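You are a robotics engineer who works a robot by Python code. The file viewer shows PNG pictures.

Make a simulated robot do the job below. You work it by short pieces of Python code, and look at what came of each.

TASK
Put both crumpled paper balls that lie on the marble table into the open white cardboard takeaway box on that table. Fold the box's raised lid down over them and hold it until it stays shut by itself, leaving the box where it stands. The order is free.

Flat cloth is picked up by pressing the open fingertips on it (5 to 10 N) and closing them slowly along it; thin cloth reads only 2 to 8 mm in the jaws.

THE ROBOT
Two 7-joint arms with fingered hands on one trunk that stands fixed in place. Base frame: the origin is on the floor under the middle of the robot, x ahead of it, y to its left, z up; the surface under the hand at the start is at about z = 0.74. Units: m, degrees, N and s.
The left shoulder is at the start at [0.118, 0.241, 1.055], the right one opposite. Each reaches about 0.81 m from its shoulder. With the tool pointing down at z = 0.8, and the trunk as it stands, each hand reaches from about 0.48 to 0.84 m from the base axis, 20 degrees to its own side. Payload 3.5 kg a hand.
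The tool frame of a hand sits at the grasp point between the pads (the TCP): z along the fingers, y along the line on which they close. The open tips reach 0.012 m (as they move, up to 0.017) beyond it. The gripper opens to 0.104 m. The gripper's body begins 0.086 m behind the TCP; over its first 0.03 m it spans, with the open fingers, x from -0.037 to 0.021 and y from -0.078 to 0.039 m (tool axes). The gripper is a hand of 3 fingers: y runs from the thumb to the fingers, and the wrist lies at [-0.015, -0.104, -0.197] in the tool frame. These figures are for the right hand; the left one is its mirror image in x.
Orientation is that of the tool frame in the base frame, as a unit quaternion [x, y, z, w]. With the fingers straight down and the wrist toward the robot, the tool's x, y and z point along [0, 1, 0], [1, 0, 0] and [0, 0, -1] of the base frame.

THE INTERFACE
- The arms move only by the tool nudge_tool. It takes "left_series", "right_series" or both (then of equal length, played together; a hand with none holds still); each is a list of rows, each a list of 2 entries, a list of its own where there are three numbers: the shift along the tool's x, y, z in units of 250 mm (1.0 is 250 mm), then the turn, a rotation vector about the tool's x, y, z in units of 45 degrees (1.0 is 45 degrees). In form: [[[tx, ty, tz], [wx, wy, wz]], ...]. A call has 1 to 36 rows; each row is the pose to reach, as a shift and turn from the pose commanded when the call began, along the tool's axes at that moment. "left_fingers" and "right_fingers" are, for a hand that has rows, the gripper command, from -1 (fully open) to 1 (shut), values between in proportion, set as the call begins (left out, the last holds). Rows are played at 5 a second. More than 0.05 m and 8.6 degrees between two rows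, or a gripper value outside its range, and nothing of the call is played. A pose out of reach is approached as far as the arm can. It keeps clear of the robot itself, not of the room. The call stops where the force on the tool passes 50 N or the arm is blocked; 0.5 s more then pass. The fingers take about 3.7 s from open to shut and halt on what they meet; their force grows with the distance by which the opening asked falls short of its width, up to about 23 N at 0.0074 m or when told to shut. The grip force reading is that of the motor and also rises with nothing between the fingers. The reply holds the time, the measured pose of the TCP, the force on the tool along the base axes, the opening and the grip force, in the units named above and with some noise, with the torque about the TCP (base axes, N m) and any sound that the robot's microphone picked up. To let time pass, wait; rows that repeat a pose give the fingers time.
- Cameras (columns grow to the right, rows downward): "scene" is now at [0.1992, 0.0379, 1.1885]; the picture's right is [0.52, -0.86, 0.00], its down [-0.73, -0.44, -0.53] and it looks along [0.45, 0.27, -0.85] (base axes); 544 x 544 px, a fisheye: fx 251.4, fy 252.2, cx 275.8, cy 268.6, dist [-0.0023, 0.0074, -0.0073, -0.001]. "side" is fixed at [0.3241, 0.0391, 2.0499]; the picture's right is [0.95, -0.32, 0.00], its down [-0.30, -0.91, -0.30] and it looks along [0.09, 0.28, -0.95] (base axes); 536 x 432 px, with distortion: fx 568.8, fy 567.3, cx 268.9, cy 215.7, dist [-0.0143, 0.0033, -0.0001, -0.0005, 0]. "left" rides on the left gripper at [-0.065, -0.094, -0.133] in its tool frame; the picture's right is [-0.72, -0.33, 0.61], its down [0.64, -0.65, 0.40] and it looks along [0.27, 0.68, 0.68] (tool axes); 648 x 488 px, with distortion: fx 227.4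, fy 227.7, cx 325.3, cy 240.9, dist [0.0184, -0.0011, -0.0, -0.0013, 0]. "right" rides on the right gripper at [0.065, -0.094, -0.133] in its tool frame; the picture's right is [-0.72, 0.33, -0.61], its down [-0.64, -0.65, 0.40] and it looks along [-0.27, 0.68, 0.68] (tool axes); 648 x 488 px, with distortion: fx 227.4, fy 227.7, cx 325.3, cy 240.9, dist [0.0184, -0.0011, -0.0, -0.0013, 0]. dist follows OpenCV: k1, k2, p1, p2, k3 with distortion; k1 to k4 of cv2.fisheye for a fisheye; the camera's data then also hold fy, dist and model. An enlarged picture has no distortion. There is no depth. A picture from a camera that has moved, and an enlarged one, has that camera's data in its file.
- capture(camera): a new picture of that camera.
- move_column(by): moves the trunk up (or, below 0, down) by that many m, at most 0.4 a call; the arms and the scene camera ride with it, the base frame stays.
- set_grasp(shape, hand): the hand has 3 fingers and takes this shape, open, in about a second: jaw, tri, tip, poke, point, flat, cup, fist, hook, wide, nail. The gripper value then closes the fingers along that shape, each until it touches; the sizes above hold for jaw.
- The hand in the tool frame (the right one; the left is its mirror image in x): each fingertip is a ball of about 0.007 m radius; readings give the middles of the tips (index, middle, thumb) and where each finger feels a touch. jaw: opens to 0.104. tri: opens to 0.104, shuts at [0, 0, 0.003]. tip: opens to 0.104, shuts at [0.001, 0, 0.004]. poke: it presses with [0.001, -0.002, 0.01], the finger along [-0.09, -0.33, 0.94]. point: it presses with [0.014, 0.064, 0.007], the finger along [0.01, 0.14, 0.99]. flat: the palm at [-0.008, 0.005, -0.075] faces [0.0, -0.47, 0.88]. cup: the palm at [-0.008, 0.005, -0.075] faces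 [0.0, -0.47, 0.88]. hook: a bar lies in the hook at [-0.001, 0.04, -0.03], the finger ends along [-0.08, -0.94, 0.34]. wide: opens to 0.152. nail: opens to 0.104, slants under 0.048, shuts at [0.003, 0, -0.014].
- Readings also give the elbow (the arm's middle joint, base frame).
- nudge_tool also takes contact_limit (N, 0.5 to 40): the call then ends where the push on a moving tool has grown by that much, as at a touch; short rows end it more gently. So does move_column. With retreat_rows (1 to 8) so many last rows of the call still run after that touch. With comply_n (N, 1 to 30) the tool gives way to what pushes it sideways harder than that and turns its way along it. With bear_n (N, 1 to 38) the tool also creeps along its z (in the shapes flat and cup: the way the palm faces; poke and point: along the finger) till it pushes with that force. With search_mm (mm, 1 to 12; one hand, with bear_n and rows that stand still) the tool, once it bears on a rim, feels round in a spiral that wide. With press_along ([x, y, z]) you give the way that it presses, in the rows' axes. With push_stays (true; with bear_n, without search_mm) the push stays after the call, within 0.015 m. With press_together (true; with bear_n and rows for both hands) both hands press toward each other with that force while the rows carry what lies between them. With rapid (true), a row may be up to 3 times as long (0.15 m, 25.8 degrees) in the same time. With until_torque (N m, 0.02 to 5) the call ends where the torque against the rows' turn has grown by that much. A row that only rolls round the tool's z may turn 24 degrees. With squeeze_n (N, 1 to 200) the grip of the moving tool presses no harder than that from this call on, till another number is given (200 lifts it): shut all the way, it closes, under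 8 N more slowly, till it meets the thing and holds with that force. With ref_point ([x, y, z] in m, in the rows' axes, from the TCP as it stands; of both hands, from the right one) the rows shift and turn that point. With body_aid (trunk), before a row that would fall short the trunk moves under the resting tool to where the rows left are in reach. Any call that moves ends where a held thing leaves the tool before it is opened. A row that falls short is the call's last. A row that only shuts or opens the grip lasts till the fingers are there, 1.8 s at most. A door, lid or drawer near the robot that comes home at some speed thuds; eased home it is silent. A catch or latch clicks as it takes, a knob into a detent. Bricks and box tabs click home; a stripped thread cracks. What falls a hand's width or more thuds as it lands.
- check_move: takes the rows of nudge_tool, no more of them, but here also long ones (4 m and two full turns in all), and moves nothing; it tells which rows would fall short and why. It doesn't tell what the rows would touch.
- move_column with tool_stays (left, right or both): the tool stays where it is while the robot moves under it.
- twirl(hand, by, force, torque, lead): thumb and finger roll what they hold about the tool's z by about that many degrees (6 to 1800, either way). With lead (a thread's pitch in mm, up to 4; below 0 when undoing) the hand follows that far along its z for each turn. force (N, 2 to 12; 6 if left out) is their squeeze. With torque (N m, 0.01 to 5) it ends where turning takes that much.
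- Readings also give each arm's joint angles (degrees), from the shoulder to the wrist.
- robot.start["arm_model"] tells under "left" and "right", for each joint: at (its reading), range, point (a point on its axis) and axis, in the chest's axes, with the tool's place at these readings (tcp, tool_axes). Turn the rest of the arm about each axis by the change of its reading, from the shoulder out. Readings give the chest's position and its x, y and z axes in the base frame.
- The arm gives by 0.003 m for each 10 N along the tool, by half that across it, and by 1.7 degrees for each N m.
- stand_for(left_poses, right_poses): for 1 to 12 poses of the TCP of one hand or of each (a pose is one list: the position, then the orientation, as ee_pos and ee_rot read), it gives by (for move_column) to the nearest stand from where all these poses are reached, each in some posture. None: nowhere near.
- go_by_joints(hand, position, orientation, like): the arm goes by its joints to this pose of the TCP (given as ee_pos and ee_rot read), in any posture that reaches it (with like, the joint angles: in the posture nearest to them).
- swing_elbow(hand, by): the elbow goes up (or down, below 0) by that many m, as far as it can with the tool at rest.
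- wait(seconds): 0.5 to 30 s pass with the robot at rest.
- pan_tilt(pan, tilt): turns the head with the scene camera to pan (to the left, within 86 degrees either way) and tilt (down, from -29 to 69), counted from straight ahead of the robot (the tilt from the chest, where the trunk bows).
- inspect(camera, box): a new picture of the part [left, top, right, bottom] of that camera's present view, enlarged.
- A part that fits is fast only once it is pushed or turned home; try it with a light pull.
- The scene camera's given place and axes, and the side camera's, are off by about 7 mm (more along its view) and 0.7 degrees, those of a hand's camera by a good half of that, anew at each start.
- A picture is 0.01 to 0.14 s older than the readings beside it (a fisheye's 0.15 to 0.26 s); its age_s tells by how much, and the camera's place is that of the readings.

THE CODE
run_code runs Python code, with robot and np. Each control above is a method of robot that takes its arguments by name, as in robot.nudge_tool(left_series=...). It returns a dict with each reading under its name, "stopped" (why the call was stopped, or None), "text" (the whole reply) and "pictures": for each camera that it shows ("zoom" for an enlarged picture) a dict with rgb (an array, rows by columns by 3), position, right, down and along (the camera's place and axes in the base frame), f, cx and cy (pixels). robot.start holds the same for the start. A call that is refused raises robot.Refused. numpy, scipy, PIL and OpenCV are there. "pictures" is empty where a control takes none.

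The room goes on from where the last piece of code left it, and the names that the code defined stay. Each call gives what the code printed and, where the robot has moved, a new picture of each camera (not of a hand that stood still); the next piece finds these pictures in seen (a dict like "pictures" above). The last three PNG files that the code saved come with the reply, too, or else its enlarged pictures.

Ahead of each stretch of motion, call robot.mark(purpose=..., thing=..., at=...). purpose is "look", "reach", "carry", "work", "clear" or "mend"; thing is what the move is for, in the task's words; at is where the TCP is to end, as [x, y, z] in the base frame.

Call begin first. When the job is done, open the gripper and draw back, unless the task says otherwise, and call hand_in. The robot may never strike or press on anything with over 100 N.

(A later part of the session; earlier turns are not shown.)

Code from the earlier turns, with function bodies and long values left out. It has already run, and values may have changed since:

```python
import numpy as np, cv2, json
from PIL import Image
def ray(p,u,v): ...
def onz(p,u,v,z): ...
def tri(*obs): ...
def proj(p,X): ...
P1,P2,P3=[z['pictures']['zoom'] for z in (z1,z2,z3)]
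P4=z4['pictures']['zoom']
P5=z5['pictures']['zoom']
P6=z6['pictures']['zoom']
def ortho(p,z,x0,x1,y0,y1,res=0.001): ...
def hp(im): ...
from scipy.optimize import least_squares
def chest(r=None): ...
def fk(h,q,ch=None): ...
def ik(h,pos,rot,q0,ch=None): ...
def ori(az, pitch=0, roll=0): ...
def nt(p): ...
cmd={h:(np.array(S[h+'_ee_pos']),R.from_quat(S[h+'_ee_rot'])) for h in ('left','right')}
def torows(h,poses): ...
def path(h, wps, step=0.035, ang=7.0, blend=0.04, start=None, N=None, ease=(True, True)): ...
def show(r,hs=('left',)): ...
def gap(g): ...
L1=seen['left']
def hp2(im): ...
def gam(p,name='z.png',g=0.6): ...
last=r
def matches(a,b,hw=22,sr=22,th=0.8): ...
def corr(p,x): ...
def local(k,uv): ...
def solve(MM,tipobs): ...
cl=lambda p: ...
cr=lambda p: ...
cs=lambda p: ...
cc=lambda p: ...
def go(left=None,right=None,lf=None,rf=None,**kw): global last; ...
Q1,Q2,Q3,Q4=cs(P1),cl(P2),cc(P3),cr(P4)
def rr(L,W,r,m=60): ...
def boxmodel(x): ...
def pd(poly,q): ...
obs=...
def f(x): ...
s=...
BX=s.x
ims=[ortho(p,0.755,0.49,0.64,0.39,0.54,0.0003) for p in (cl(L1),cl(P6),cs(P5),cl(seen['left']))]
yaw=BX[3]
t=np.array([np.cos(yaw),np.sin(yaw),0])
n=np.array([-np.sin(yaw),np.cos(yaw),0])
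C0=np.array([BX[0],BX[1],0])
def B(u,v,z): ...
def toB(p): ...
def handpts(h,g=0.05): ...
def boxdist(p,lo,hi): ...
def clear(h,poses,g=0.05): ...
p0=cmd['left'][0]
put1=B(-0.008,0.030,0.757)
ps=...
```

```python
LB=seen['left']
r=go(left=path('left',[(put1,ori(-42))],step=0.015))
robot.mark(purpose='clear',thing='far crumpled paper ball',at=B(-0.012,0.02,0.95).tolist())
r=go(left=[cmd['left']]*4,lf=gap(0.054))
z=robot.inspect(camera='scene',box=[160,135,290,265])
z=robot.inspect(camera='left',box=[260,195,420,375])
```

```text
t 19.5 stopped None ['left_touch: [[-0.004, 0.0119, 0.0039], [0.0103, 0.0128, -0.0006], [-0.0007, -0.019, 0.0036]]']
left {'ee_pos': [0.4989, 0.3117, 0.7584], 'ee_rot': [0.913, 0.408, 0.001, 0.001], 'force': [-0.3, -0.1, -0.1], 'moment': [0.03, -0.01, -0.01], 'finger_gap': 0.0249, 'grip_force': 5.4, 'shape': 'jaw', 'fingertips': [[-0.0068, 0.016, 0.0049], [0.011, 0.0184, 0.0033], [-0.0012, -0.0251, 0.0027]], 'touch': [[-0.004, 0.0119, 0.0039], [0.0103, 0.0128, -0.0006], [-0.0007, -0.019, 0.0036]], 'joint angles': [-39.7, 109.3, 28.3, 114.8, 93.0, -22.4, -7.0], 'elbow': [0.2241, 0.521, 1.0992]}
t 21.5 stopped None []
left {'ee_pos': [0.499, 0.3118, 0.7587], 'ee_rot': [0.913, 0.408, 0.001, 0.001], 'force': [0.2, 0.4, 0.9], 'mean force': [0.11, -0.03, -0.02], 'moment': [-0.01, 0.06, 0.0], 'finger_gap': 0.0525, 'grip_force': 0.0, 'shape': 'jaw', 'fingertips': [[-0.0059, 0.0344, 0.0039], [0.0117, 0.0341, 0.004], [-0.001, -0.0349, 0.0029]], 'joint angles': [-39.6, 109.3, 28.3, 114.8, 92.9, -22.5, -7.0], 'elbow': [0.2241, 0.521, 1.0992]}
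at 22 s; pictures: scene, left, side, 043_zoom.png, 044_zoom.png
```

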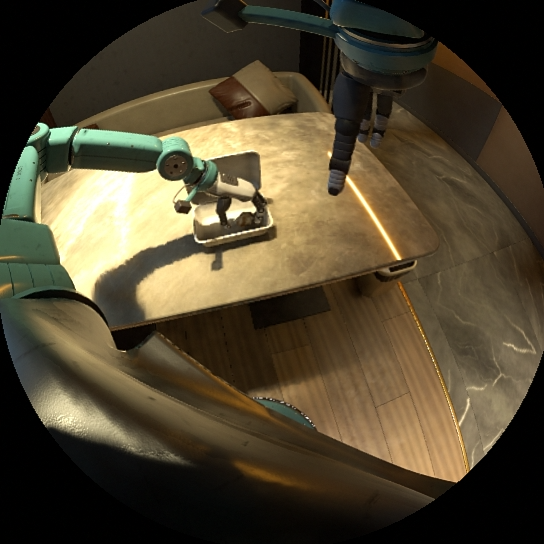

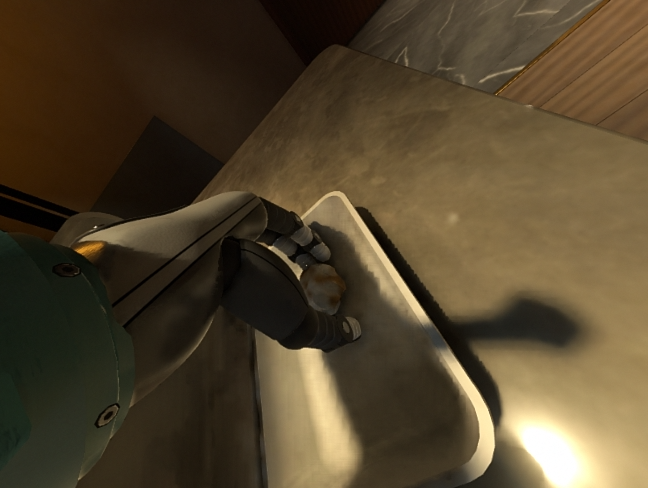

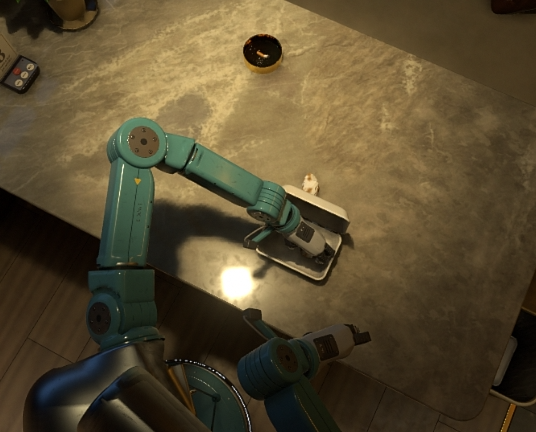

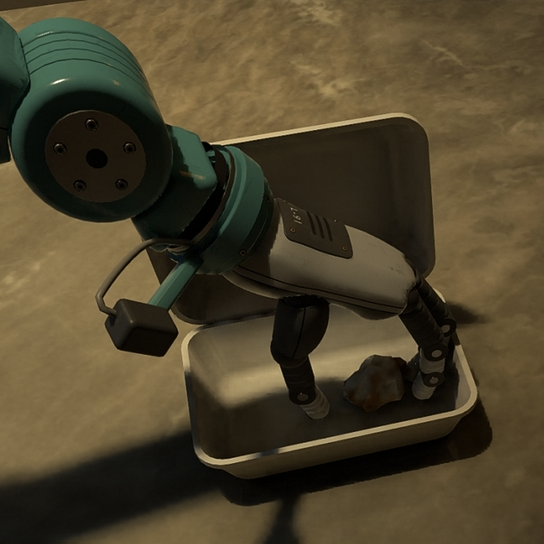

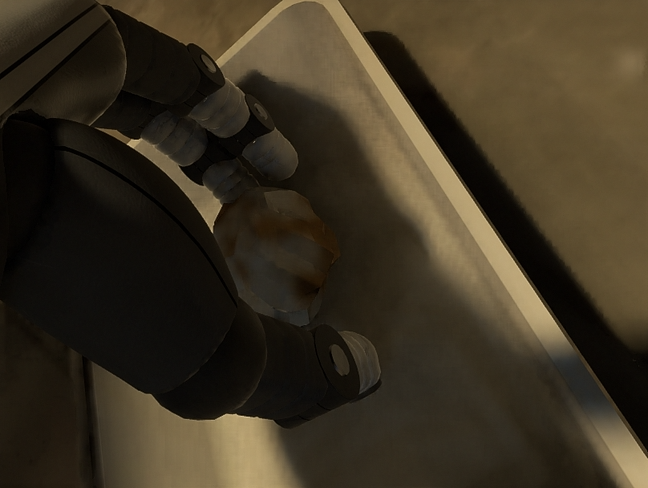

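```python
def clear(h,poses,g=0.05,dv=0.006):
    best={}
    for i,(p,r) in enumerate(poses):
        for name,q,rad in handpts(h,g):
            d=boxdist(toB(p+r.apply(q)),[0.06,-0.089+dv,0.774],[0.086,0.089+dv,0.901])-rad
            if d<best.get(name,(9,))[0]: best[name]=(round(float(d),3),i)
    return best
near=np.array([0.5615,0.4665,0.755])
p0=cmd['left'][0]
for c in [(-30,0,-10),(-30,-5,-10),(-25,-8,-10),(-30,-8,-5),(-25,-8,-15),(-30,-8,-12),(-35,-5,-5)]:
    o=ori(*c)
    ps=path('left',[(B(-0.012,0.025,0.955),ori(-42)),(B(0.16,-0.055,0.955),o),(near+[0,0,0.06],o),(near,o)],step=0.04,blend=0.07)
    print(c,clear('left',ps,0.07));print('   ',robot.check_move(left_series=torows('left',ps))['text'])
```

```text
(-30, 0, -10) {'index': (0.044, 8), 'middle': (0.038, 0), 'thumb': (0.039, 15), 'palm': (0.022, 0), 'wrist': (0.023, 0), 'cam': (0.015, 17), 'bracket': (0.024, 17)}
    every row is in reach
left fingertips at the last pose, as now bent (base frame): [[0.588, 0.443, 0.753], [0.596, 0.457, 0.75], [0.531, 0.482, 0.753]]
(-30, -5, -10) {'index': (0.046, 8), 'middle': (0.038, 0), 'thumb': (0.039, 17), 'palm': (0.022, 0), 'wrist': (0.023, 0), 'cam': (0.027, 17), 'bracket': (0.035, 17)}
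    every row is in reach
left fingertips at the last pose, as now bent (base frame): [[0.588, 0.442, 0.756], [0.597, 0.457, 0.753], [0.532, 0.482, 0.75]]
(-25, -8, -10) {'index': (0.047, 7), 'middle': (0.038, 0), 'thumb': (0.034, 17), 'palm': (0.022, 0), 'wrist': (0.023, 0), 'cam': (0.027, 16), 'bracket': (0.036, 17)}
    every row is in reach
left fingertips at the last pose, as now bent (base frame): [[0.59, 0.445, 0.758], [0.597, 0.46, 0.755], [0.531, 0.479, 0.748]]
(-30, -8, -5) {'index': (0.047, 8), 'middle': (0.038, 0), 'thumb': (0.032, 17), 'palm': (0.022, 0), 'wrist': (0.023, 0), 'cam': (0.03, 17), 'bracket': (0.035, 17)}
    every row is in reach
left fingertips at the last pose, as now bent (base frame): [[0.588, 0.443, 0.758], [0.597, 0.457, 0.756], [0.532, 0.482, 0.748]]
(-25, -8, -15) {'index': (0.047, 8), 'middle': (0.038, 0), 'thumb': (0.035, 15), 'palm': (0.022, 0), 'wrist': (0.023, 0), 'cam': (0.032, 16), 'bracket': (0.042, 17)}
    every row is in reach
left fingertips at the last pose, as now bent (base frame): [[0.59, 0.445, 0.759], [0.597, 0.459, 0.754], [0.53, 0.479, 0.748]]
(-30, -8, -12) {'index': (0.047, 8), 'middle': (0.038, 0), 'thumb': (0.039, 15), 'palm': (0.022, 0), 'wrist': (0.023, 0), 'cam': (0.035, 16), 'bracket': (0.044, 17)}
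    every row is in reach
left fingertips at the last pose, as now bent (base frame): [[0.588, 0.442, 0.758], [0.597, 0.457, 0.755], [0.532, 0.482, 0.748]]
(-35, -5, -5) {'index': (0.045, 8), 'middle': (0.038, 0), 'thumb': (0.037, 15), 'palm': (0.022, 0), 'wrist': (0.023, 0), 'cam': (0.03, 16), 'bracket': (0.035, 17)}
    every row is in reach
left fingertips at the last pose, as now bent (base frame): [[0.586, 0.44, 0.756], [0.596, 0.454, 0.754], [0.533, 0.485, 0.75]]
at 22 s; pictures: scene, side
```

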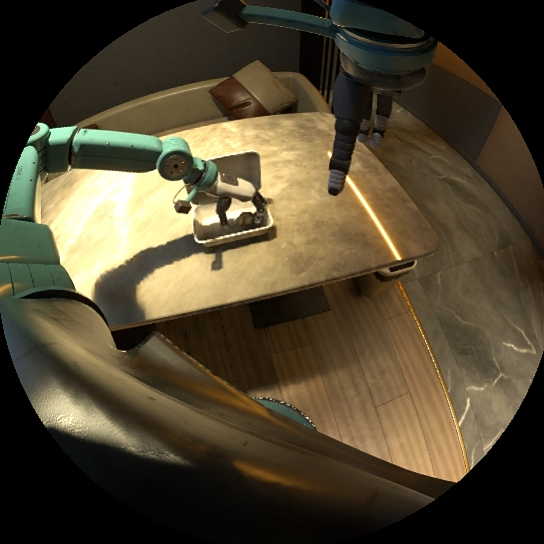

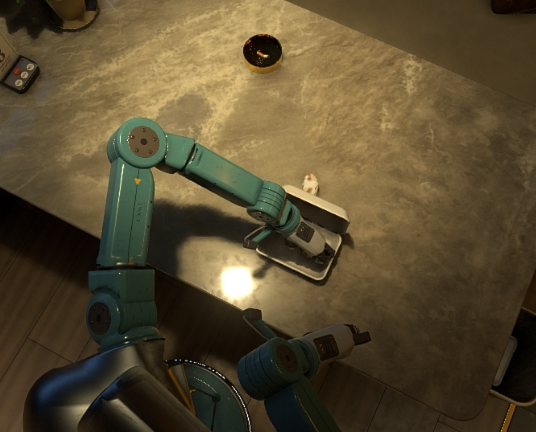

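```python
oN=ori(-27,-6,-10)
robot.mark(purpose='clear',thing='far crumpled paper ball',at=B(-0.01,0.026,0.82).tolist())
r=go(left=path('left',[(B(-0.01,0.026,0.82),ori(-42))],step=0.03,ease=(True,False)))
robot.mark(purpose='reach',thing='near crumpled paper ball',at=near.tolist())
ps=path('left',[(B(-0.012,0.02,0.955),ori(-42)),(B(0.16,-0.05,0.955),oN),(near+[0,0,0.055],oN)],step=0.04,blend=0.07)
print(clear('left',ps,0.075))
r=go(left=ps,lf=gap(0.074))
z=robot.inspect(camera='left',box=[280,215,440,385]);P10=z['pictures']['zoom'];gam(P10)
z=robot.inspect(camera='scene',box=[150,125,290,265]);gam(z['pictures']['zoom'],'z2.png',0.8)
```

```text
t 22.7 stopped None []
left {'ee_pos': [0.4938, 0.315, 0.8223], 'ee_rot': [0.913, 0.408, 0.001, 0.001], 'force': [-0.1, 0.9, 0.0], 'moment': [0.01, -0.01, 0.0], 'finger_gap': 0.0526, 'grip_force': 0.0, 'shape': 'jaw', 'fingertips': [[-0.0059, 0.0344, 0.0039], [0.0117, 0.0341, 0.004], [-0.001, -0.0349, 0.0029]], 'joint angles': [-27.1, 103.3, 29.7, 118.4, 97.8, -36.2, -9.3], 'elbow': [0.1933, 0.5301, 1.0971]}
{'index': (0.046, 6), 'middle': (0.041, 0), 'thumb': (0.036, 14), 'palm': (0.037, 0), 'wrist': (0.063, 14), 'cam': (0.046, 14), 'bracket': (0.059, 14)}
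t 26.2 stopped None []
left {'ee_pos': [0.5615, 0.4645, 0.8117], 'ee_rot': [0.85, 0.516, -0.047, 0.092], 'force': [0.6, -0.1, -0.5], 'moment': [0.01, 0.02, 0.0], 'finger_gap': 0.0748, 'grip_force': 0.0, 'shape': 'jaw', 'fingertips': [[-0.0058, 0.044, 0.0043], [0.0114, 0.0434, 0.0038], [0.0006, -0.0453, 0.004]], 'joint angles': [-43.6, 105.2, 37.2, 78.4, 146.3, -41.7, -52.6], 'elbow': [0.2141, 0.5268, 1.0828]}
at 26 s; pictures: scene, left, side, z.png, z2.png
```

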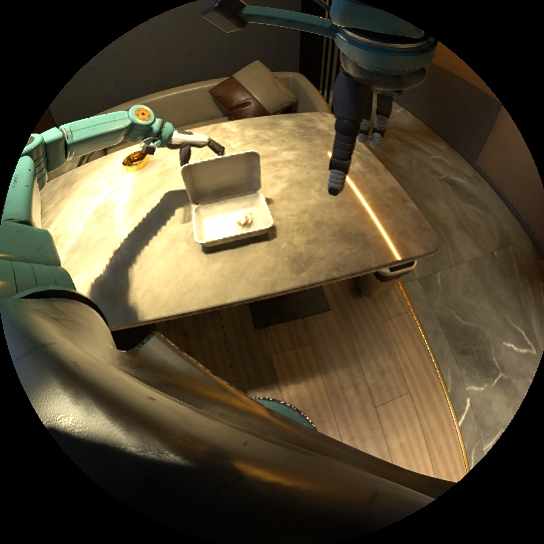

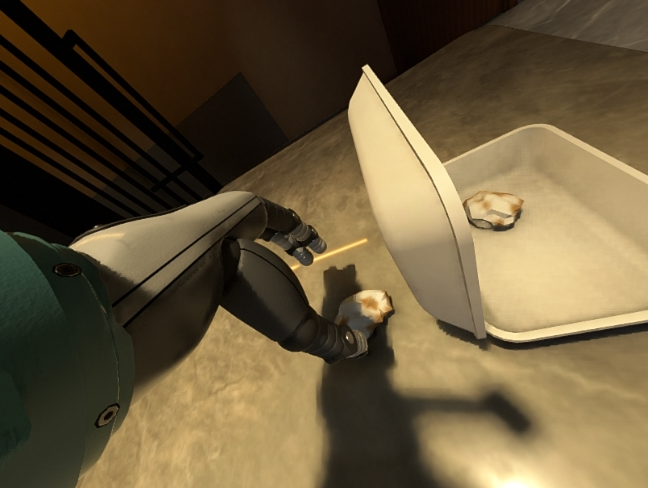

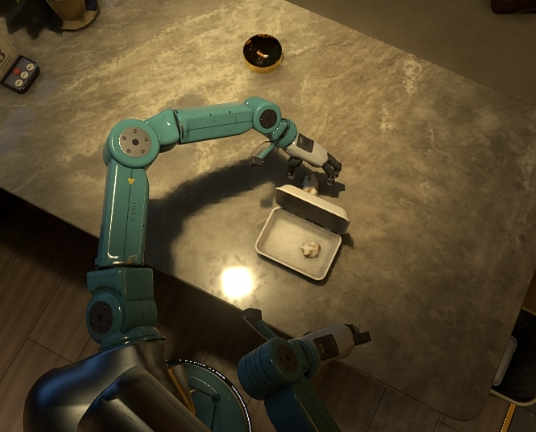

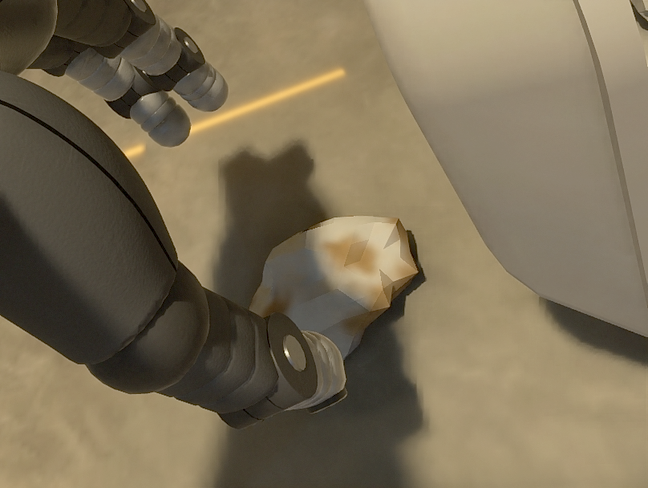

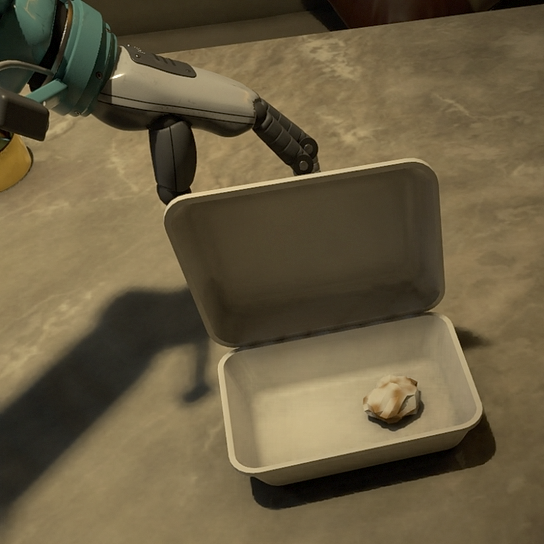

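```python
L4=seen['left'];P11=z['pictures']['zoom']
ims=[]
for p in (cl(L1),cl(P6),cs(P5),cl(P10)):
    im=ortho(p,0.756,0.49,0.64,0.39,0.54,0.0003)
    for q in near+oN.apply(np.r_[last['left_fingertips'],[[0,0,0]]]):
        cv2.circle(im,(int((0.54-q[1])/0.0003),int((0.64-q[0])/0.0003)),23,(0,255,0),1)
    ims.append(im)
Image.fromarray(np.vstack([np.hstack(ims[:2]),np.hstack(ims[2:])])).save('o2.png')
print(tri((cl(P10),350,255),(cs(P5),194,349)),tri((cl(P10),277,303),(cs(P5),193,287),(cl(P6),328,255)))
z=robot.inspect(camera='left',box=[320,50,648,360]);P12=z['pictures']['zoom']
BX1=BX.copy();BX1[:2]+=0.006*t[:2]
ims=[]
for p in (cl(P12),cc(P11)):
    im=p['rgb'].copy()
    for M in boxmodel(BX1): cv2.polylines(im,[(proj(p,M)*8).astype(np.int32)],False,(0,255,0),1,cv2.LINE_AA,3)
    c=np.zeros((544,648,3),np.uint8);c[:im.shape[0],:im.shape[1]]=im;ims.append(c)
Image.fromarray(np.hstack(ims)).save('o.png')
```

```text
(array([0.5565, 0.4548, 0.7604]), [0.0007, 0.0007]) (array([0.5651, 0.4821, 0.762 ]), [0.0027, 0.0007, 0.0033])
at 26 s; pictures: o2.png, o.png
```

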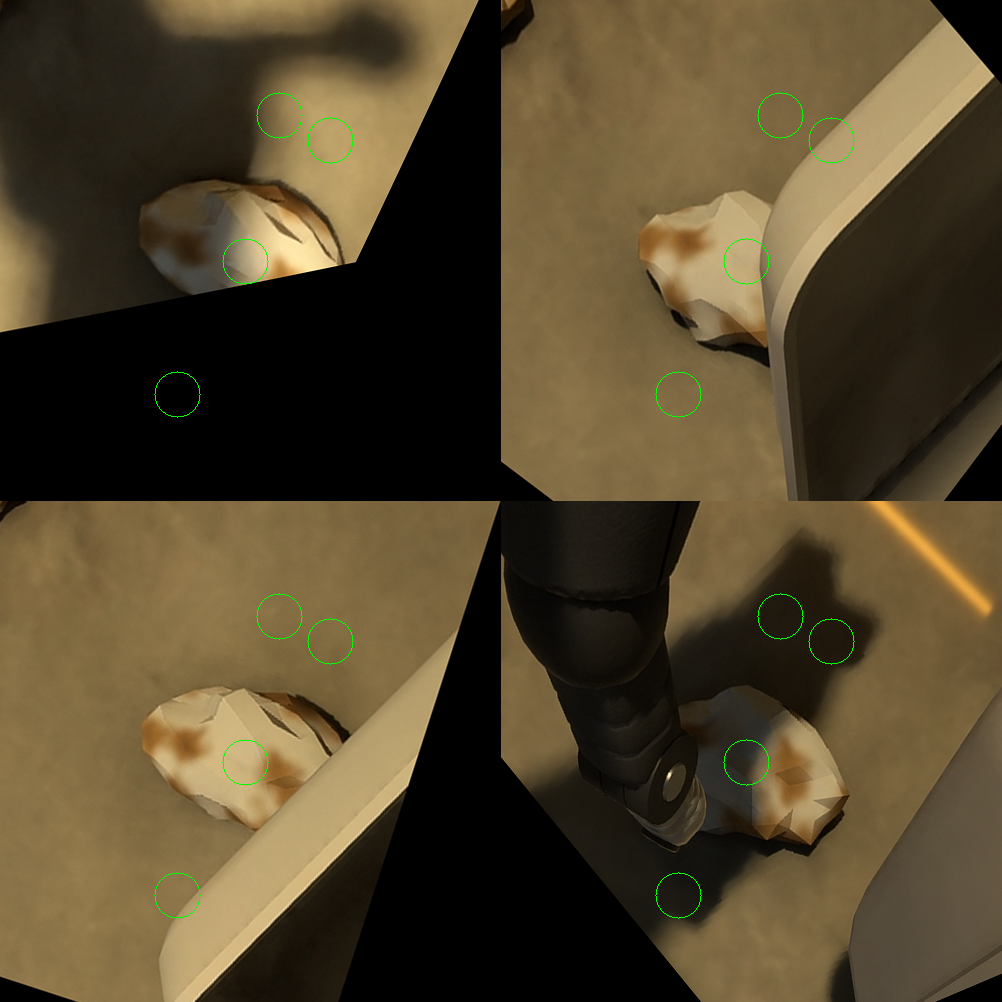

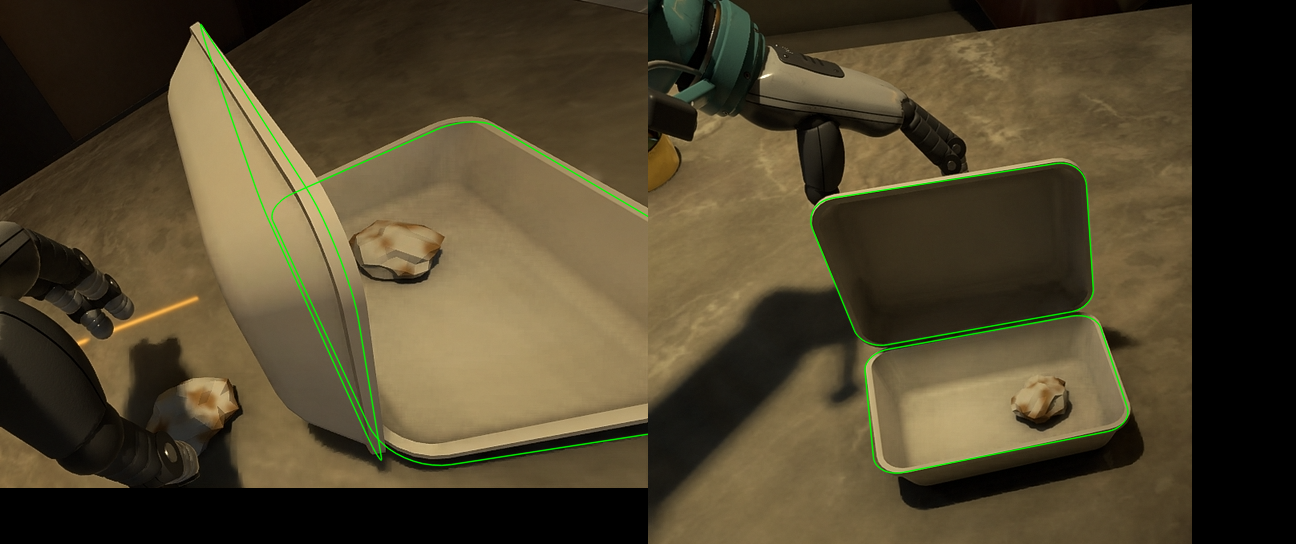

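```python
near=np.array([0.5615,0.4665,0.7565])
robot.mark(purpose='reach',thing='near crumpled paper ball',at=near.tolist())
r=go(left=path('left',[(near,oN)],step=0.018))
L5=robot.capture(camera='left')['pictures']['left'];Image.fromarray(L5['rgb']).save('l5.png')
if not r['stopped'] and 'left_touch' not in r:
    r=go(left=[cmd['left']]*9,lf=1,squeeze_n=8)
z=robot.inspect(camera='left',box=[270,215,400,375]);P9=z['pictures']['zoom'];gam(P9)
```

```text
t 27.7 stopped None []
left {'ee_pos': [0.5611, 0.464, 0.7589], 'ee_rot': [0.85, 0.516, -0.047, 0.092], 'force': [-0.6, -0.2, 0.9], 'moment': [0.02, -0.02, 0.0], 'finger_gap': 0.0748, 'grip_force': 0.2, 'shape': 'jaw', 'fingertips': [[-0.0058, 0.044, 0.0043], [0.0114, 0.0434, 0.0038], [0.0006, -0.0453, 0.004]], 'joint angles': [-56.9, 107.5, 41.6, 74.9, 156.0, -37.0, -63.3], 'elbow': [0.2296, 0.5247, 1.0657]}
t 31.5 stopped None ['left_touch: [[-0.0051, 0.0128, 0.0052], [0.0086, 0.0135, 0.0051], [0.0, -0.0189, 0.0053]]']
left {'ee_pos': [0.5609, 0.464, 0.7589], 'ee_rot': [0.85, 0.516, -0.047, 0.092], 'force': [-0.6, -0.1, 0.2], 'mean force': [-0.01, -0.09, -0.01], 'moment': [0.02, 0.01, -0.01], 'finger_gap': 0.0284, 'grip_force': 5.6, 'shape': 'jaw', 'fingertips': [[-0.0058, 0.018, 0.0034], [0.0114, 0.0175, 0.0041], [0.0006, -0.024, 0.0031]], 'touch': [[-0.0051, 0.0128, 0.0052], [0.0086, 0.0135, 0.0051], [0.0, -0.0189, 0.0053]], 'joint angles': [-56.8, 107.5, 41.6, 74.9, 155.9, -37.0, -63.2], 'elbow': [0.2296, 0.5247, 1.0657]}
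at 32 s; pictures: scene, left, side, l5.png, z.png
```

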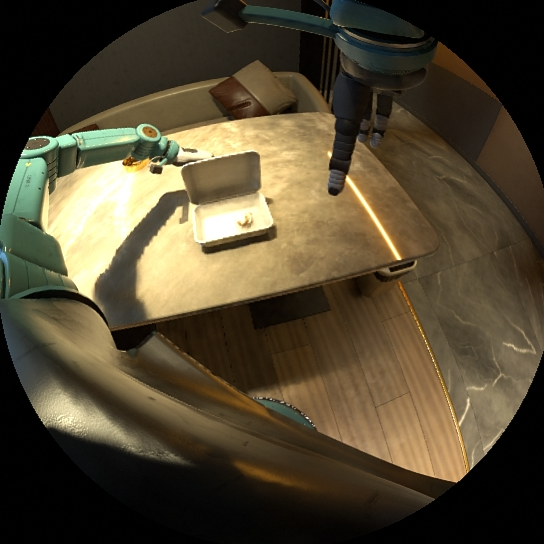

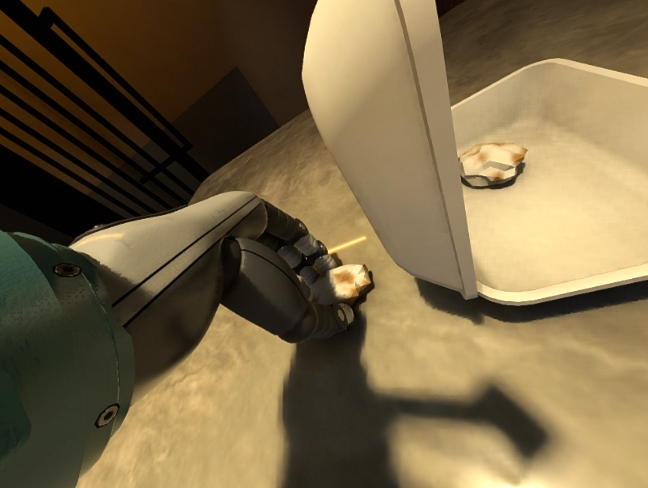

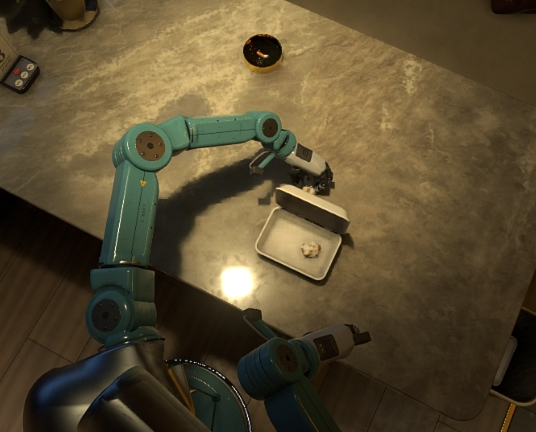

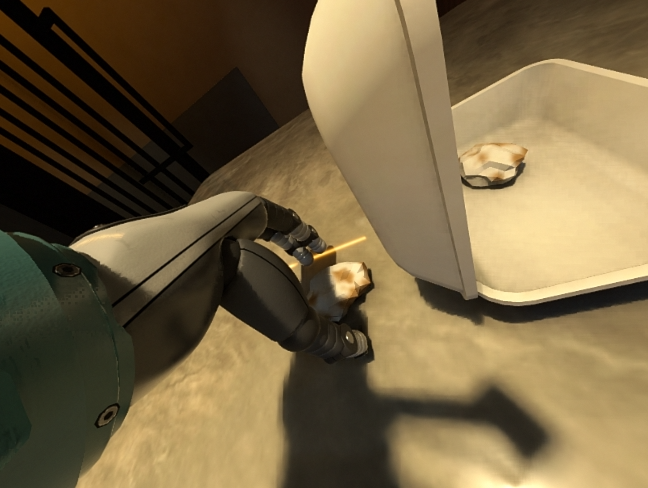

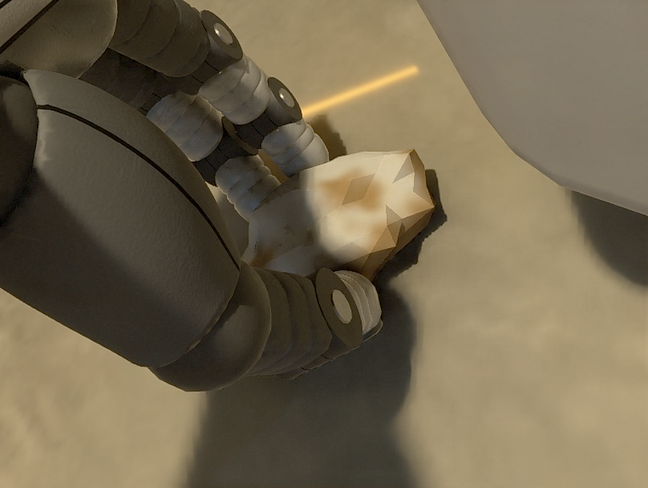

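```python
L5=seen['left']
z=robot.inspect(camera='side',box=[240,165,365,290]);P13=z['pictures']['zoom']
def lidtop(x,hd,ins):
    cx,cy,zr,yaw,L,W,r,th,hg=x
    tt=np.array([np.cos(yaw),np.sin(yaw),0]);nn=np.array([-np.sin(yaw),np.cos(yaw),0]);c=np.array([cx,cy,zr])
    P=rr(L-2*ins,W-2*ins,r*0.8)
    h=c+nn*(W/2+hg);d=-nn*np.cos(th)+np.array([0,0,1])*np.sin(th);o=nn*np.sin(th)+np.array([0,0,1])*np.cos(th)
    return h+P[:,:1]*tt+(P[:,1:]+W/2+hg)*d+o*hd
obs=[(cl(P12),0,[(380,150),(440,121),(470,116),(495,122),(570,165),(640,204)]),
 (cl(L4),0,[(510,333),(570,324),(640,311)]),
 (cl(L5),0,[(490,84),(530,63),(556,58),(600,67),(645,77),(485,286),(520,293),(580,280),(645,265)]),
 (cc(P11),0,[(218,372),(223,415),(229,455),(252,473),(360,451),(465,425),(482,405),(467,362),(451,323)]),
 (cc(P11),1,[(163,218),(184,275),(208,335),(180,199),(300,180),(415,162),(438,185),(442,240),(445,290)]),
 (cl(P12),1,[(200,22),(260,104),(320,186),(355,245),(372,335),(385,445)]),
 (cl(L5),1,[(436,3),(455,140),(477,290)])]
def f(x):
    M=boxmodel(x);return np.array([pd(proj(p,M[k]),np.array(q,float)) for p,k,qs in obs for q in qs])
s=least_squares(f,BX1,x_scale=[.001]*3+[.01]+[.001]*3+[.01,.001],loss='soft_l1')
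BX1=s.x;print(BX1,np.degrees(BX1[[3,7]]),np.abs(s.fun).mean(),np.abs(s.fun).max(),toB(BX1[:3]))
ims=[]
for p in (cl(P12),cc(P11),cl(L5),cs(P13)):
    im=p['rgb'].copy()
    for M in boxmodel(BX1)+(lidtop(BX1,0.02,0.012),): cv2.polylines(im,[(proj(p,M)*8).astype(np.int32)],False,(0,255,0),1,cv2.LINE_AA,3)
    c=np.zeros((544,648,3),np.uint8);c[:im.shape[0],:im.shape[1]]=im;ims.append(c)
Image.fromarray(np.vstack([np.hstack(ims[:2]),np.hstack(ims[2:])])).save('o.png')
X,e=tri((cl(L5),492,165),(cc(P11),391,399));print('ball1',toB(X),e)
```

```text
[ 0.4868  0.3327  0.7779 -0.7617  0.1724  0.1151  0.0118  1.5778  0.0041] [-43.6394  90.4022] 2.182349459070451 8.794086215770308 [-0.0028  0.0095  0.7779]
ball1 [0.004  0.037  0.7499] [0.0006, 0.0006]
at 32 s; pictures: o.png
```

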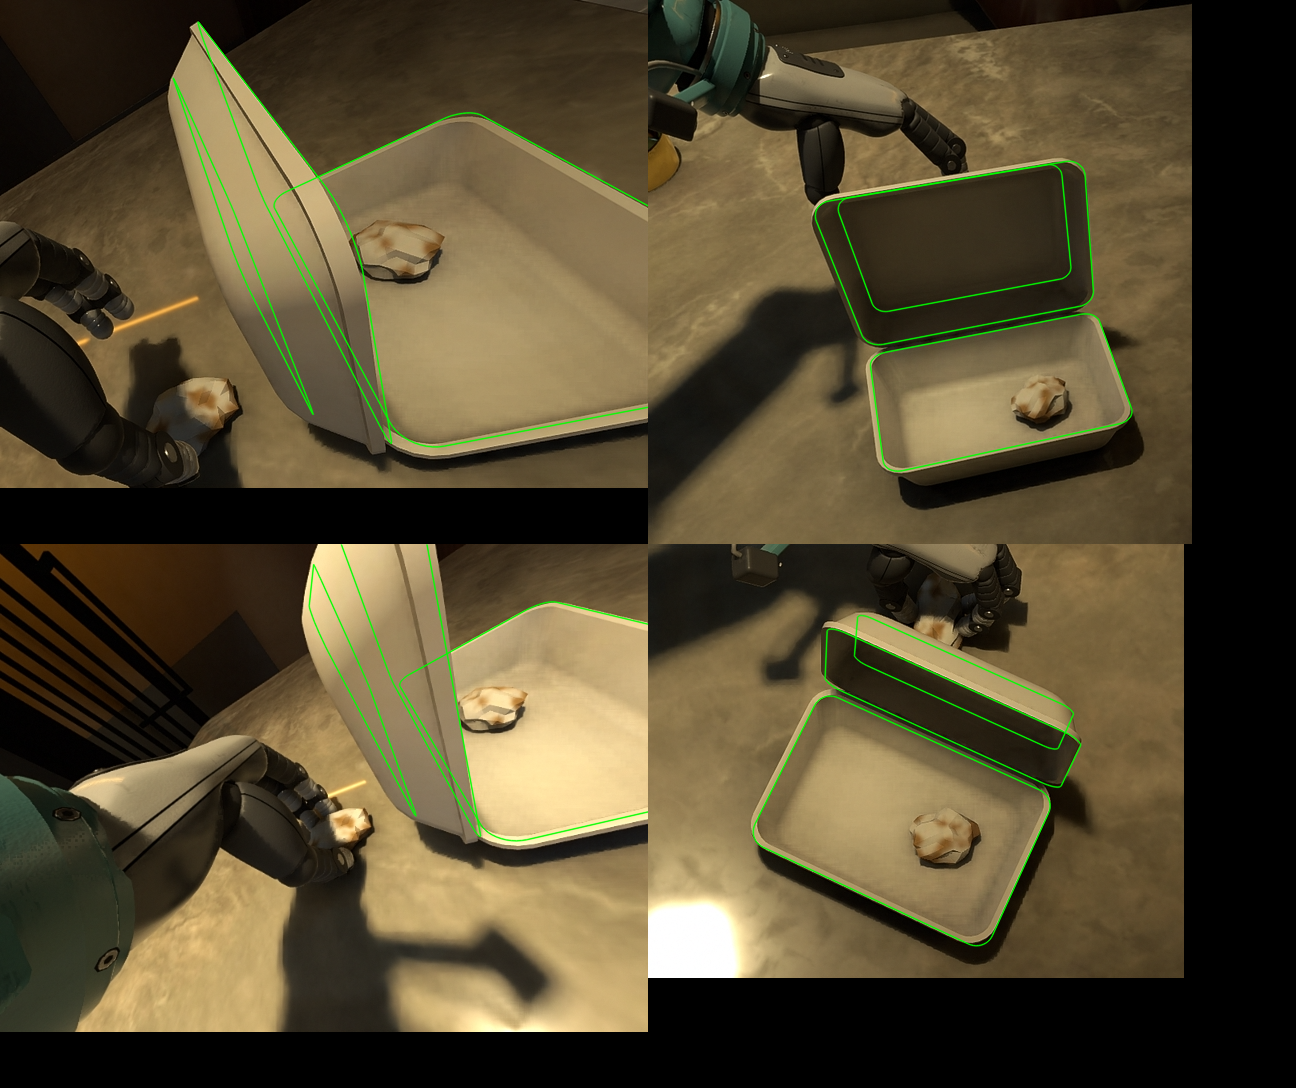

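```python
put2=B(-0.005,-0.024,0.763)
p0=cmd['left'][0]
ps=path('left',[(p0+[0,0,0.06],oN),(B(0.16,-0.045,0.965),oN),(B(-0.015,-0.025,0.965),ori(-42)),(B(-0.007,-0.024,0.86),ori(-42)),(B(-0.005,-0.024,0.785),ori(-42))],step=0.035,blend=0.07)
print(len(ps),clear('left',ps,0.04))
print('ball clearance',min(boxdist(toB(p+r.apply([x,0,0.005])),[0.06,-0.089,0.774],[0.086,0.1,0.901])-0.02 for p,r in ps for x in (-0.018,0,0.018)))
ck=robot.check_move(left_series=torows('left',ps))['text'];print(ck)
if ck.startswith('every'):
    robot.mark(purpose='carry',thing='near crumpled paper ball',at=put2.tolist())
    r=go(left=ps)
    z=robot.inspect(camera='scene',box=[150,125,290,265])
```

```text
19 {'index': (0.053, 1), 'middle': (0.035, 17), 'thumb': (0.038, 0), 'palm': (0.022, 18), 'wrist': (0.031, 18), 'cam': (0.025, 0), 'bracket': (0.035, 0)}
ball clearance 0.0213100794842034
every row is in reach
left fingertips at the last pose, as now bent (base frame): [[0.471, 0.337, 0.783], [0.483, 0.349, 0.782], [0.444, 0.369, 0.783]]
t 35.8 stopped None ['left_touch: [[-0.0039, 0.0119, 0.0058], [0.0095, 0.0107, 0.0055], [0.0009, -0.0181, 0.0045]]']
left {'ee_pos': [0.4617, 0.3532, 0.7856], 'ee_rot': [0.913, 0.409, 0.001, 0.003], 'force': [-0.1, 0.5, -0.1], 'moment': [-0.02, 0.01, 0.03], 'finger_gap': 0.0218, 'grip_force': 5.6, 'shape': 'jaw', 'fingertips': [[-0.0063, 0.016, 0.0047], [0.0113, 0.0162, 0.0052], [-0.0005, -0.0231, 0.0031]], 'touch': [[-0.0039, 0.0119, 0.0058], [0.0095, 0.0107, 0.0055], [0.0009, -0.0181, 0.0045]], 'joint angles': [-20.4, 89.0, 22.0, 118.7, 94.1, -41.9, -18.9], 'elbow': [0.1403, 0.5407, 1.0422]}
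at 36 s; pictures: scene, left, side, 068_zoom.png
```

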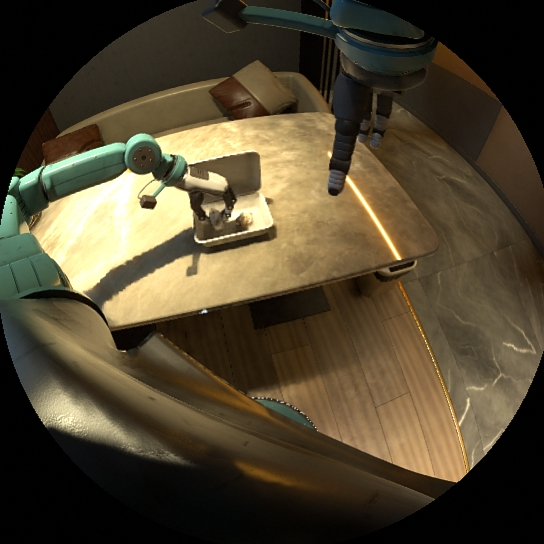

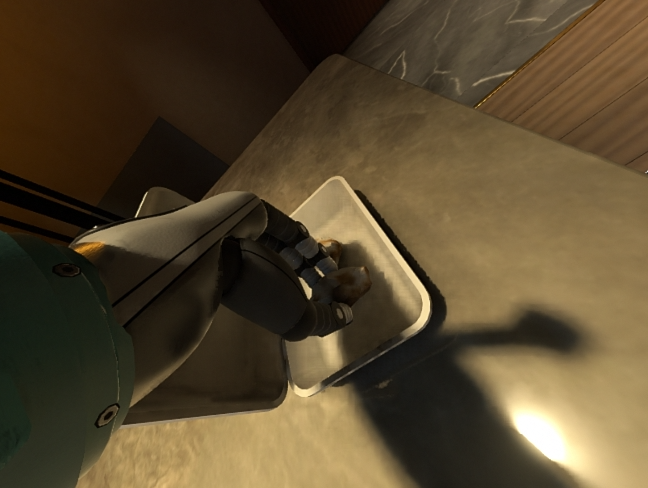

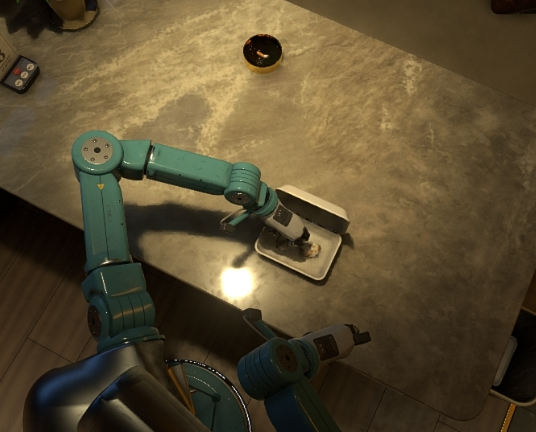

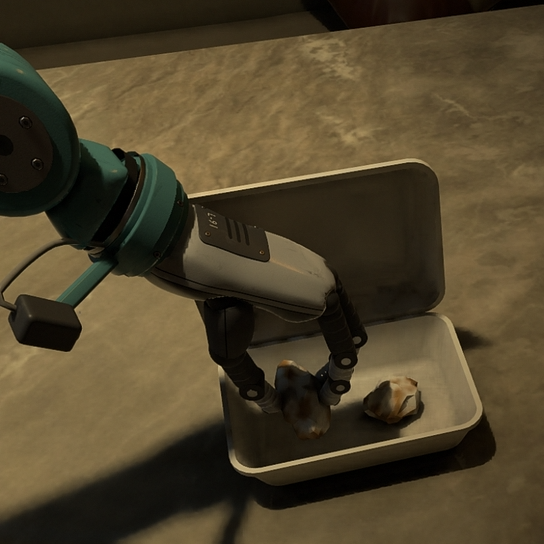

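```python
put2=B(-0.004,-0.019,0.7635)
robot.mark(purpose='carry',thing='near crumpled paper ball',at=put2.tolist())
r=go(left=path('left',[(put2,ori(-42))],step=0.012))
robot.mark(purpose='clear',thing='near crumpled paper ball',at=B(-0.008,-0.019,0.82).tolist())
r=go(left=[cmd['left']]*4,lf=gap(0.05))
z=robot.inspect(camera='scene',box=[150,125,290,265])
z=robot.inspect(camera='left',box=[260,195,440,405]);gam(z['pictures']['zoom'])
```

```text
t 36.9 stopped None ['left_touch: [[-0.0046, 0.0121, 0.0049], [0.0088, 0.0108, 0.0055], [0.0008, -0.0184, 0.0048]]']
left {'ee_pos': [0.4675, 0.3513, 0.7659], 'ee_rot': [0.913, 0.409, 0.001, 0.004], 'force': [-1.1, 0.0, 2.2], 'moment': [0.01, 0.01, -0.01], 'finger_gap': 0.022, 'grip_force': 5.7, 'shape': 'jaw', 'fingertips': [[-0.0063, 0.016, 0.0047], [0.0113, 0.0162, 0.0052], [0.0011, -0.0233, 0.0026]], 'touch': [[-0.0046, 0.0121, 0.0049], [0.0088, 0.0108, 0.0055], [0.0008, -0.0184, 0.0048]], 'joint angles': [-24.4, 94.9, 18.9, 116.8, 96.3, -33.1, -19.8], 'elbow': [0.1602, 0.5394, 1.0624]}
t 38.8 stopped None []
left {'ee_pos': [0.4668, 0.351, 0.7656], 'ee_rot': [0.913, 0.409, 0.001, 0.004], 'force': [0.8, 0.8, 0.4], 'mean force': [0.18, 0.27, 0.34], 'moment': [0.0, 0.01, -0.01], 'finger_gap': 0.0495, 'grip_force': 0.1, 'shape': 'jaw', 'fingertips': [[-0.0059, 0.0328, 0.0041], [0.0115, 0.0317, 0.0042], [0.0004, -0.0331, 0.0033]], 'joint angles': [-24.5, 94.8, 18.9, 116.8, 96.1, -33.0, -19.8], 'elbow': [0.1602, 0.5394, 1.0624]}
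at 39 s; pictures: scene, left, side, z.png
```

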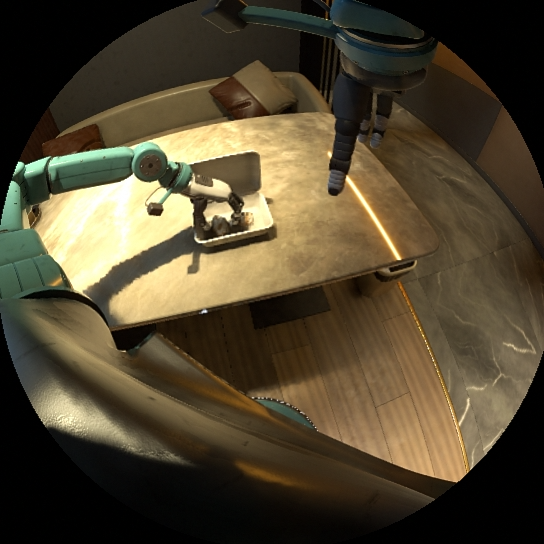

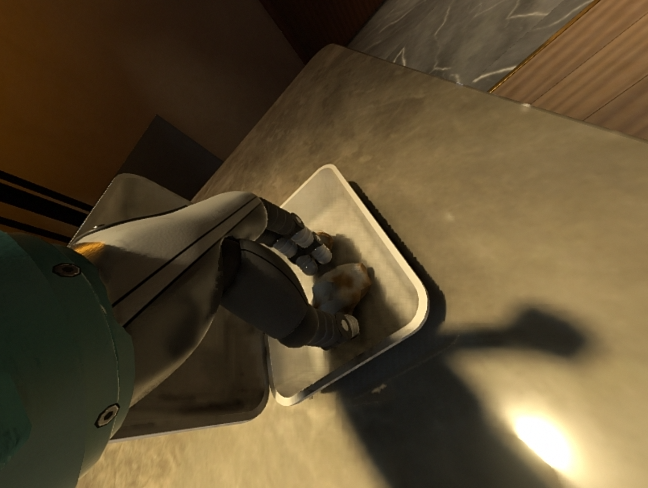

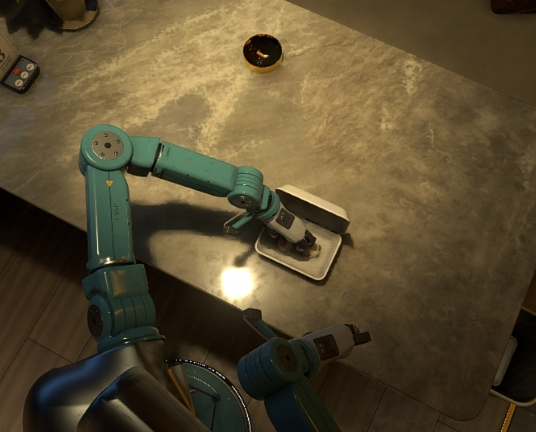

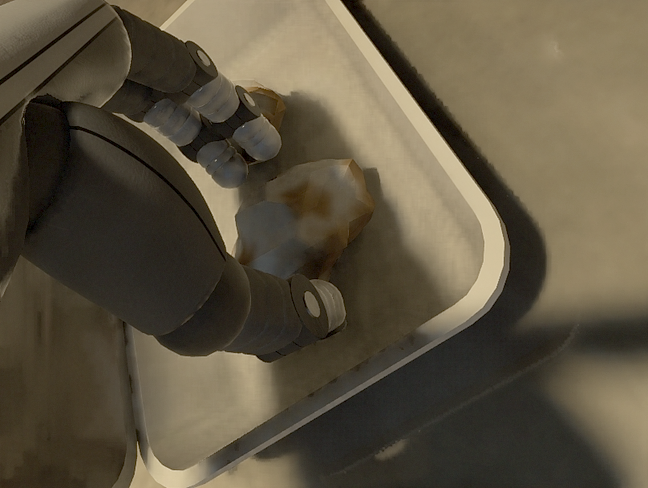

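```python
HU,HZ,V0=0.060,0.778,0.007
def lidpose(th,rho=0.095,off=0.030):
    a=np.radians(th);o=ori(-41,0,-12*min(th,90)/90)
    c=B(HU-rho*np.cos(a)+off*np.sin(a),V0,HZ+rho*np.sin(a)+off*np.cos(a))
    return c-o.apply([-0.003,0,0.004]),o
pre=lidpose(90,off=0.044)
robot.mark(purpose='clear',thing='near crumpled paper ball',at=B(-0.008,-0.019,0.825).tolist())
r=go(left=path('left',[(B(-0.008,-0.019,0.825),ori(-42))],step=0.03,ease=(True,False)))
ps=path('left',[(B(-0.005,-0.012,0.95),ori(-42)),(B(0.118,0.005,0.95),pre[1]),pre],step=0.035,blend=0.06)
print(clear('left',ps,0.05))
ck=robot.check_move(left_series=torows('left',ps+[lidpose(a) for a in range(90,-1,-10)]))['text'];print(ck)
if ck.startswith('every'):
    robot.mark(purpose='reach',thing="the box's raised lid",at=pre[0].tolist())
    r=go(left=ps)
z=robot.inspect(camera='scene',box=[150,125,290,265]);A0=z['pictures']['zoom']
z=robot.inspect(camera='side',box=[240,165,365,290]);A1=z['pictures']['zoom']
```

```text
t 40.1 stopped None []
left {'ee_pos': [0.4619, 0.349, 0.8246], 'ee_rot': [0.913, 0.409, 0.001, 0.004], 'force': [1.2, -0.3, 1.0], 'moment': [-0.01, 0.04, 0.0], 'finger_gap': 0.0495, 'grip_force': 0.0, 'shape': 'jaw', 'fingertips': [[-0.0059, 0.0328, 0.0041], [0.0115, 0.0317, 0.0042], [0.0004, -0.0331, 0.0033]], 'joint angles': [-14.4, 86.3, 25.5, 120.8, 94.6, -51.2, -16.2], 'elbow': [0.1356, 0.543, 1.0363]}
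{'index': (0.009, 11), 'middle': (0.026, 11), 'thumb': (0.01, 11), 'palm': (0.037, 0), 'wrist': (0.069, 0), 'cam': (0.106, 11), 'bracket': (0.12, 11)}
every row is in reach
left fingertips at the last pose, as now bent (base frame): [[0.485, 0.287, 0.81], [0.496, 0.3, 0.81], [0.44, 0.334, 0.81]]
t 42.9 stopped None []
left {'ee_pos': [0.5632, 0.4132, 0.8772], 'ee_rot': [0.905, 0.413, -0.093, 0.045], 'force': [0.2, 1.0, -0.1], 'moment': [0.04, 0.0, 0.01], 'finger_gap': 0.0496, 'grip_force': 0.0, 'shape': 'jaw', 'fingertips': [[-0.0059, 0.0328, 0.0041], [0.0115, 0.0317, 0.0042], [0.0004, -0.0331, 0.0033]], 'joint angles': [-38.3, 114.5, 39.2, 76.3, 145.1, -57.6, -49.6], 'elbow': [0.2429, 0.5079, 1.121]}
at 43 s; pictures: scene, left, side, 078_zoom.png, 079_zoom.png
```

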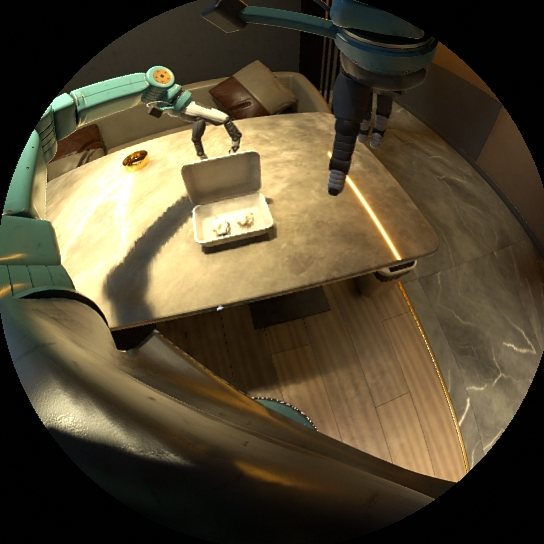

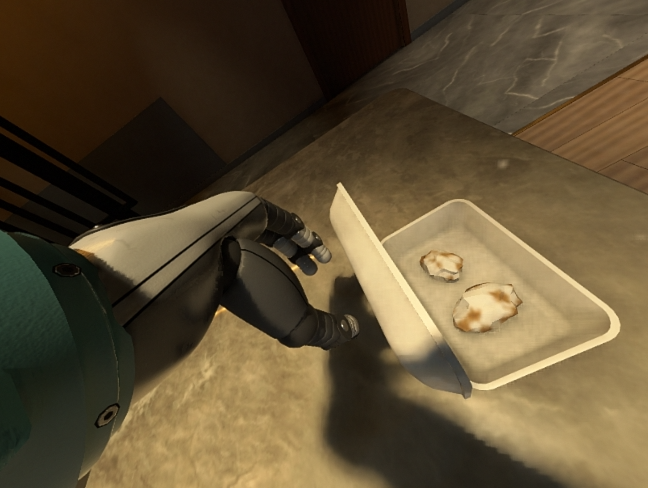

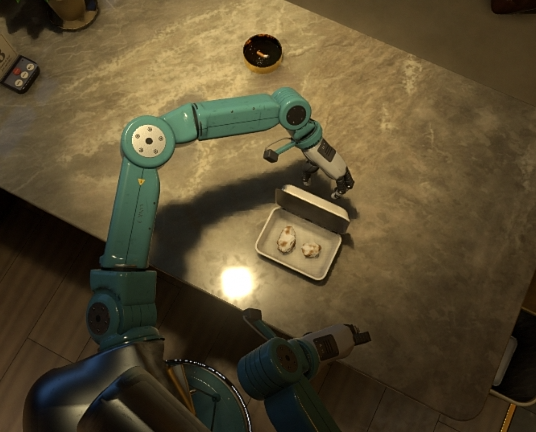

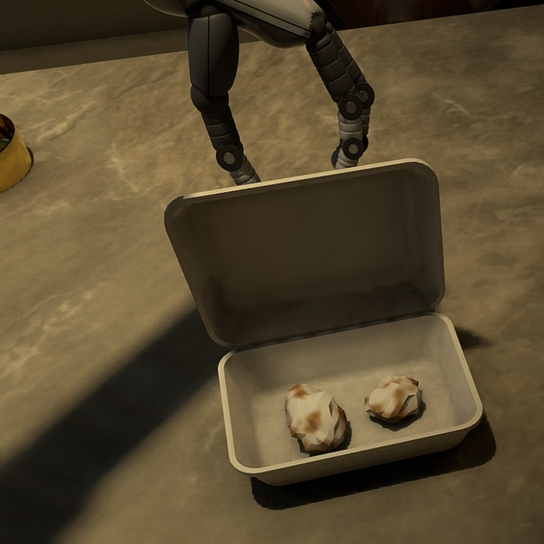

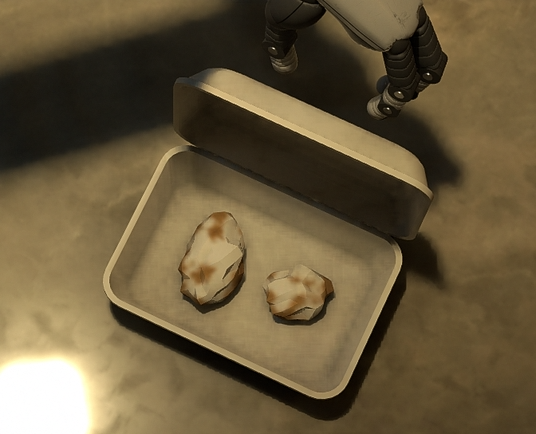

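```python
robot.mark(purpose='work',thing="the box's raised lid",at=lidpose(0)[0].tolist())
ps=[lidpose(90,off=0.040),lidpose(90,off=0.035),lidpose(90)]+[lidpose(a) for a in (87,84,81,78,76)]
r=go(left=ps)
z=robot.inspect(camera='scene',box=[150,125,290,265])
z=robot.inspect(camera='side',box=[240,165,365,290])
```

```text
t 45.0 stopped None []
left {'ee_pos': [0.5363, 0.3848, 0.8818], 'ee_rot': [0.906, 0.415, -0.079, 0.039], 'force': [-0.6, -0.7, -0.3], 'moment': [0.0, 0.01, -0.01], 'finger_gap': 0.0496, 'grip_force': 0.1, 'shape': 'jaw', 'fingertips': [[-0.0059, 0.0328, 0.0041], [0.0115, 0.0317, 0.0042], [0.0004, -0.0331, 0.0033]], 'joint angles': [-28.7, 109.2, 34.8, 90.7, 135.3, -52.9, -39.3], 'elbow': [0.2146, 0.5173, 1.121]}
at 45 s; pictures: scene, left, side, 082_zoom.png, 083_zoom.png
```

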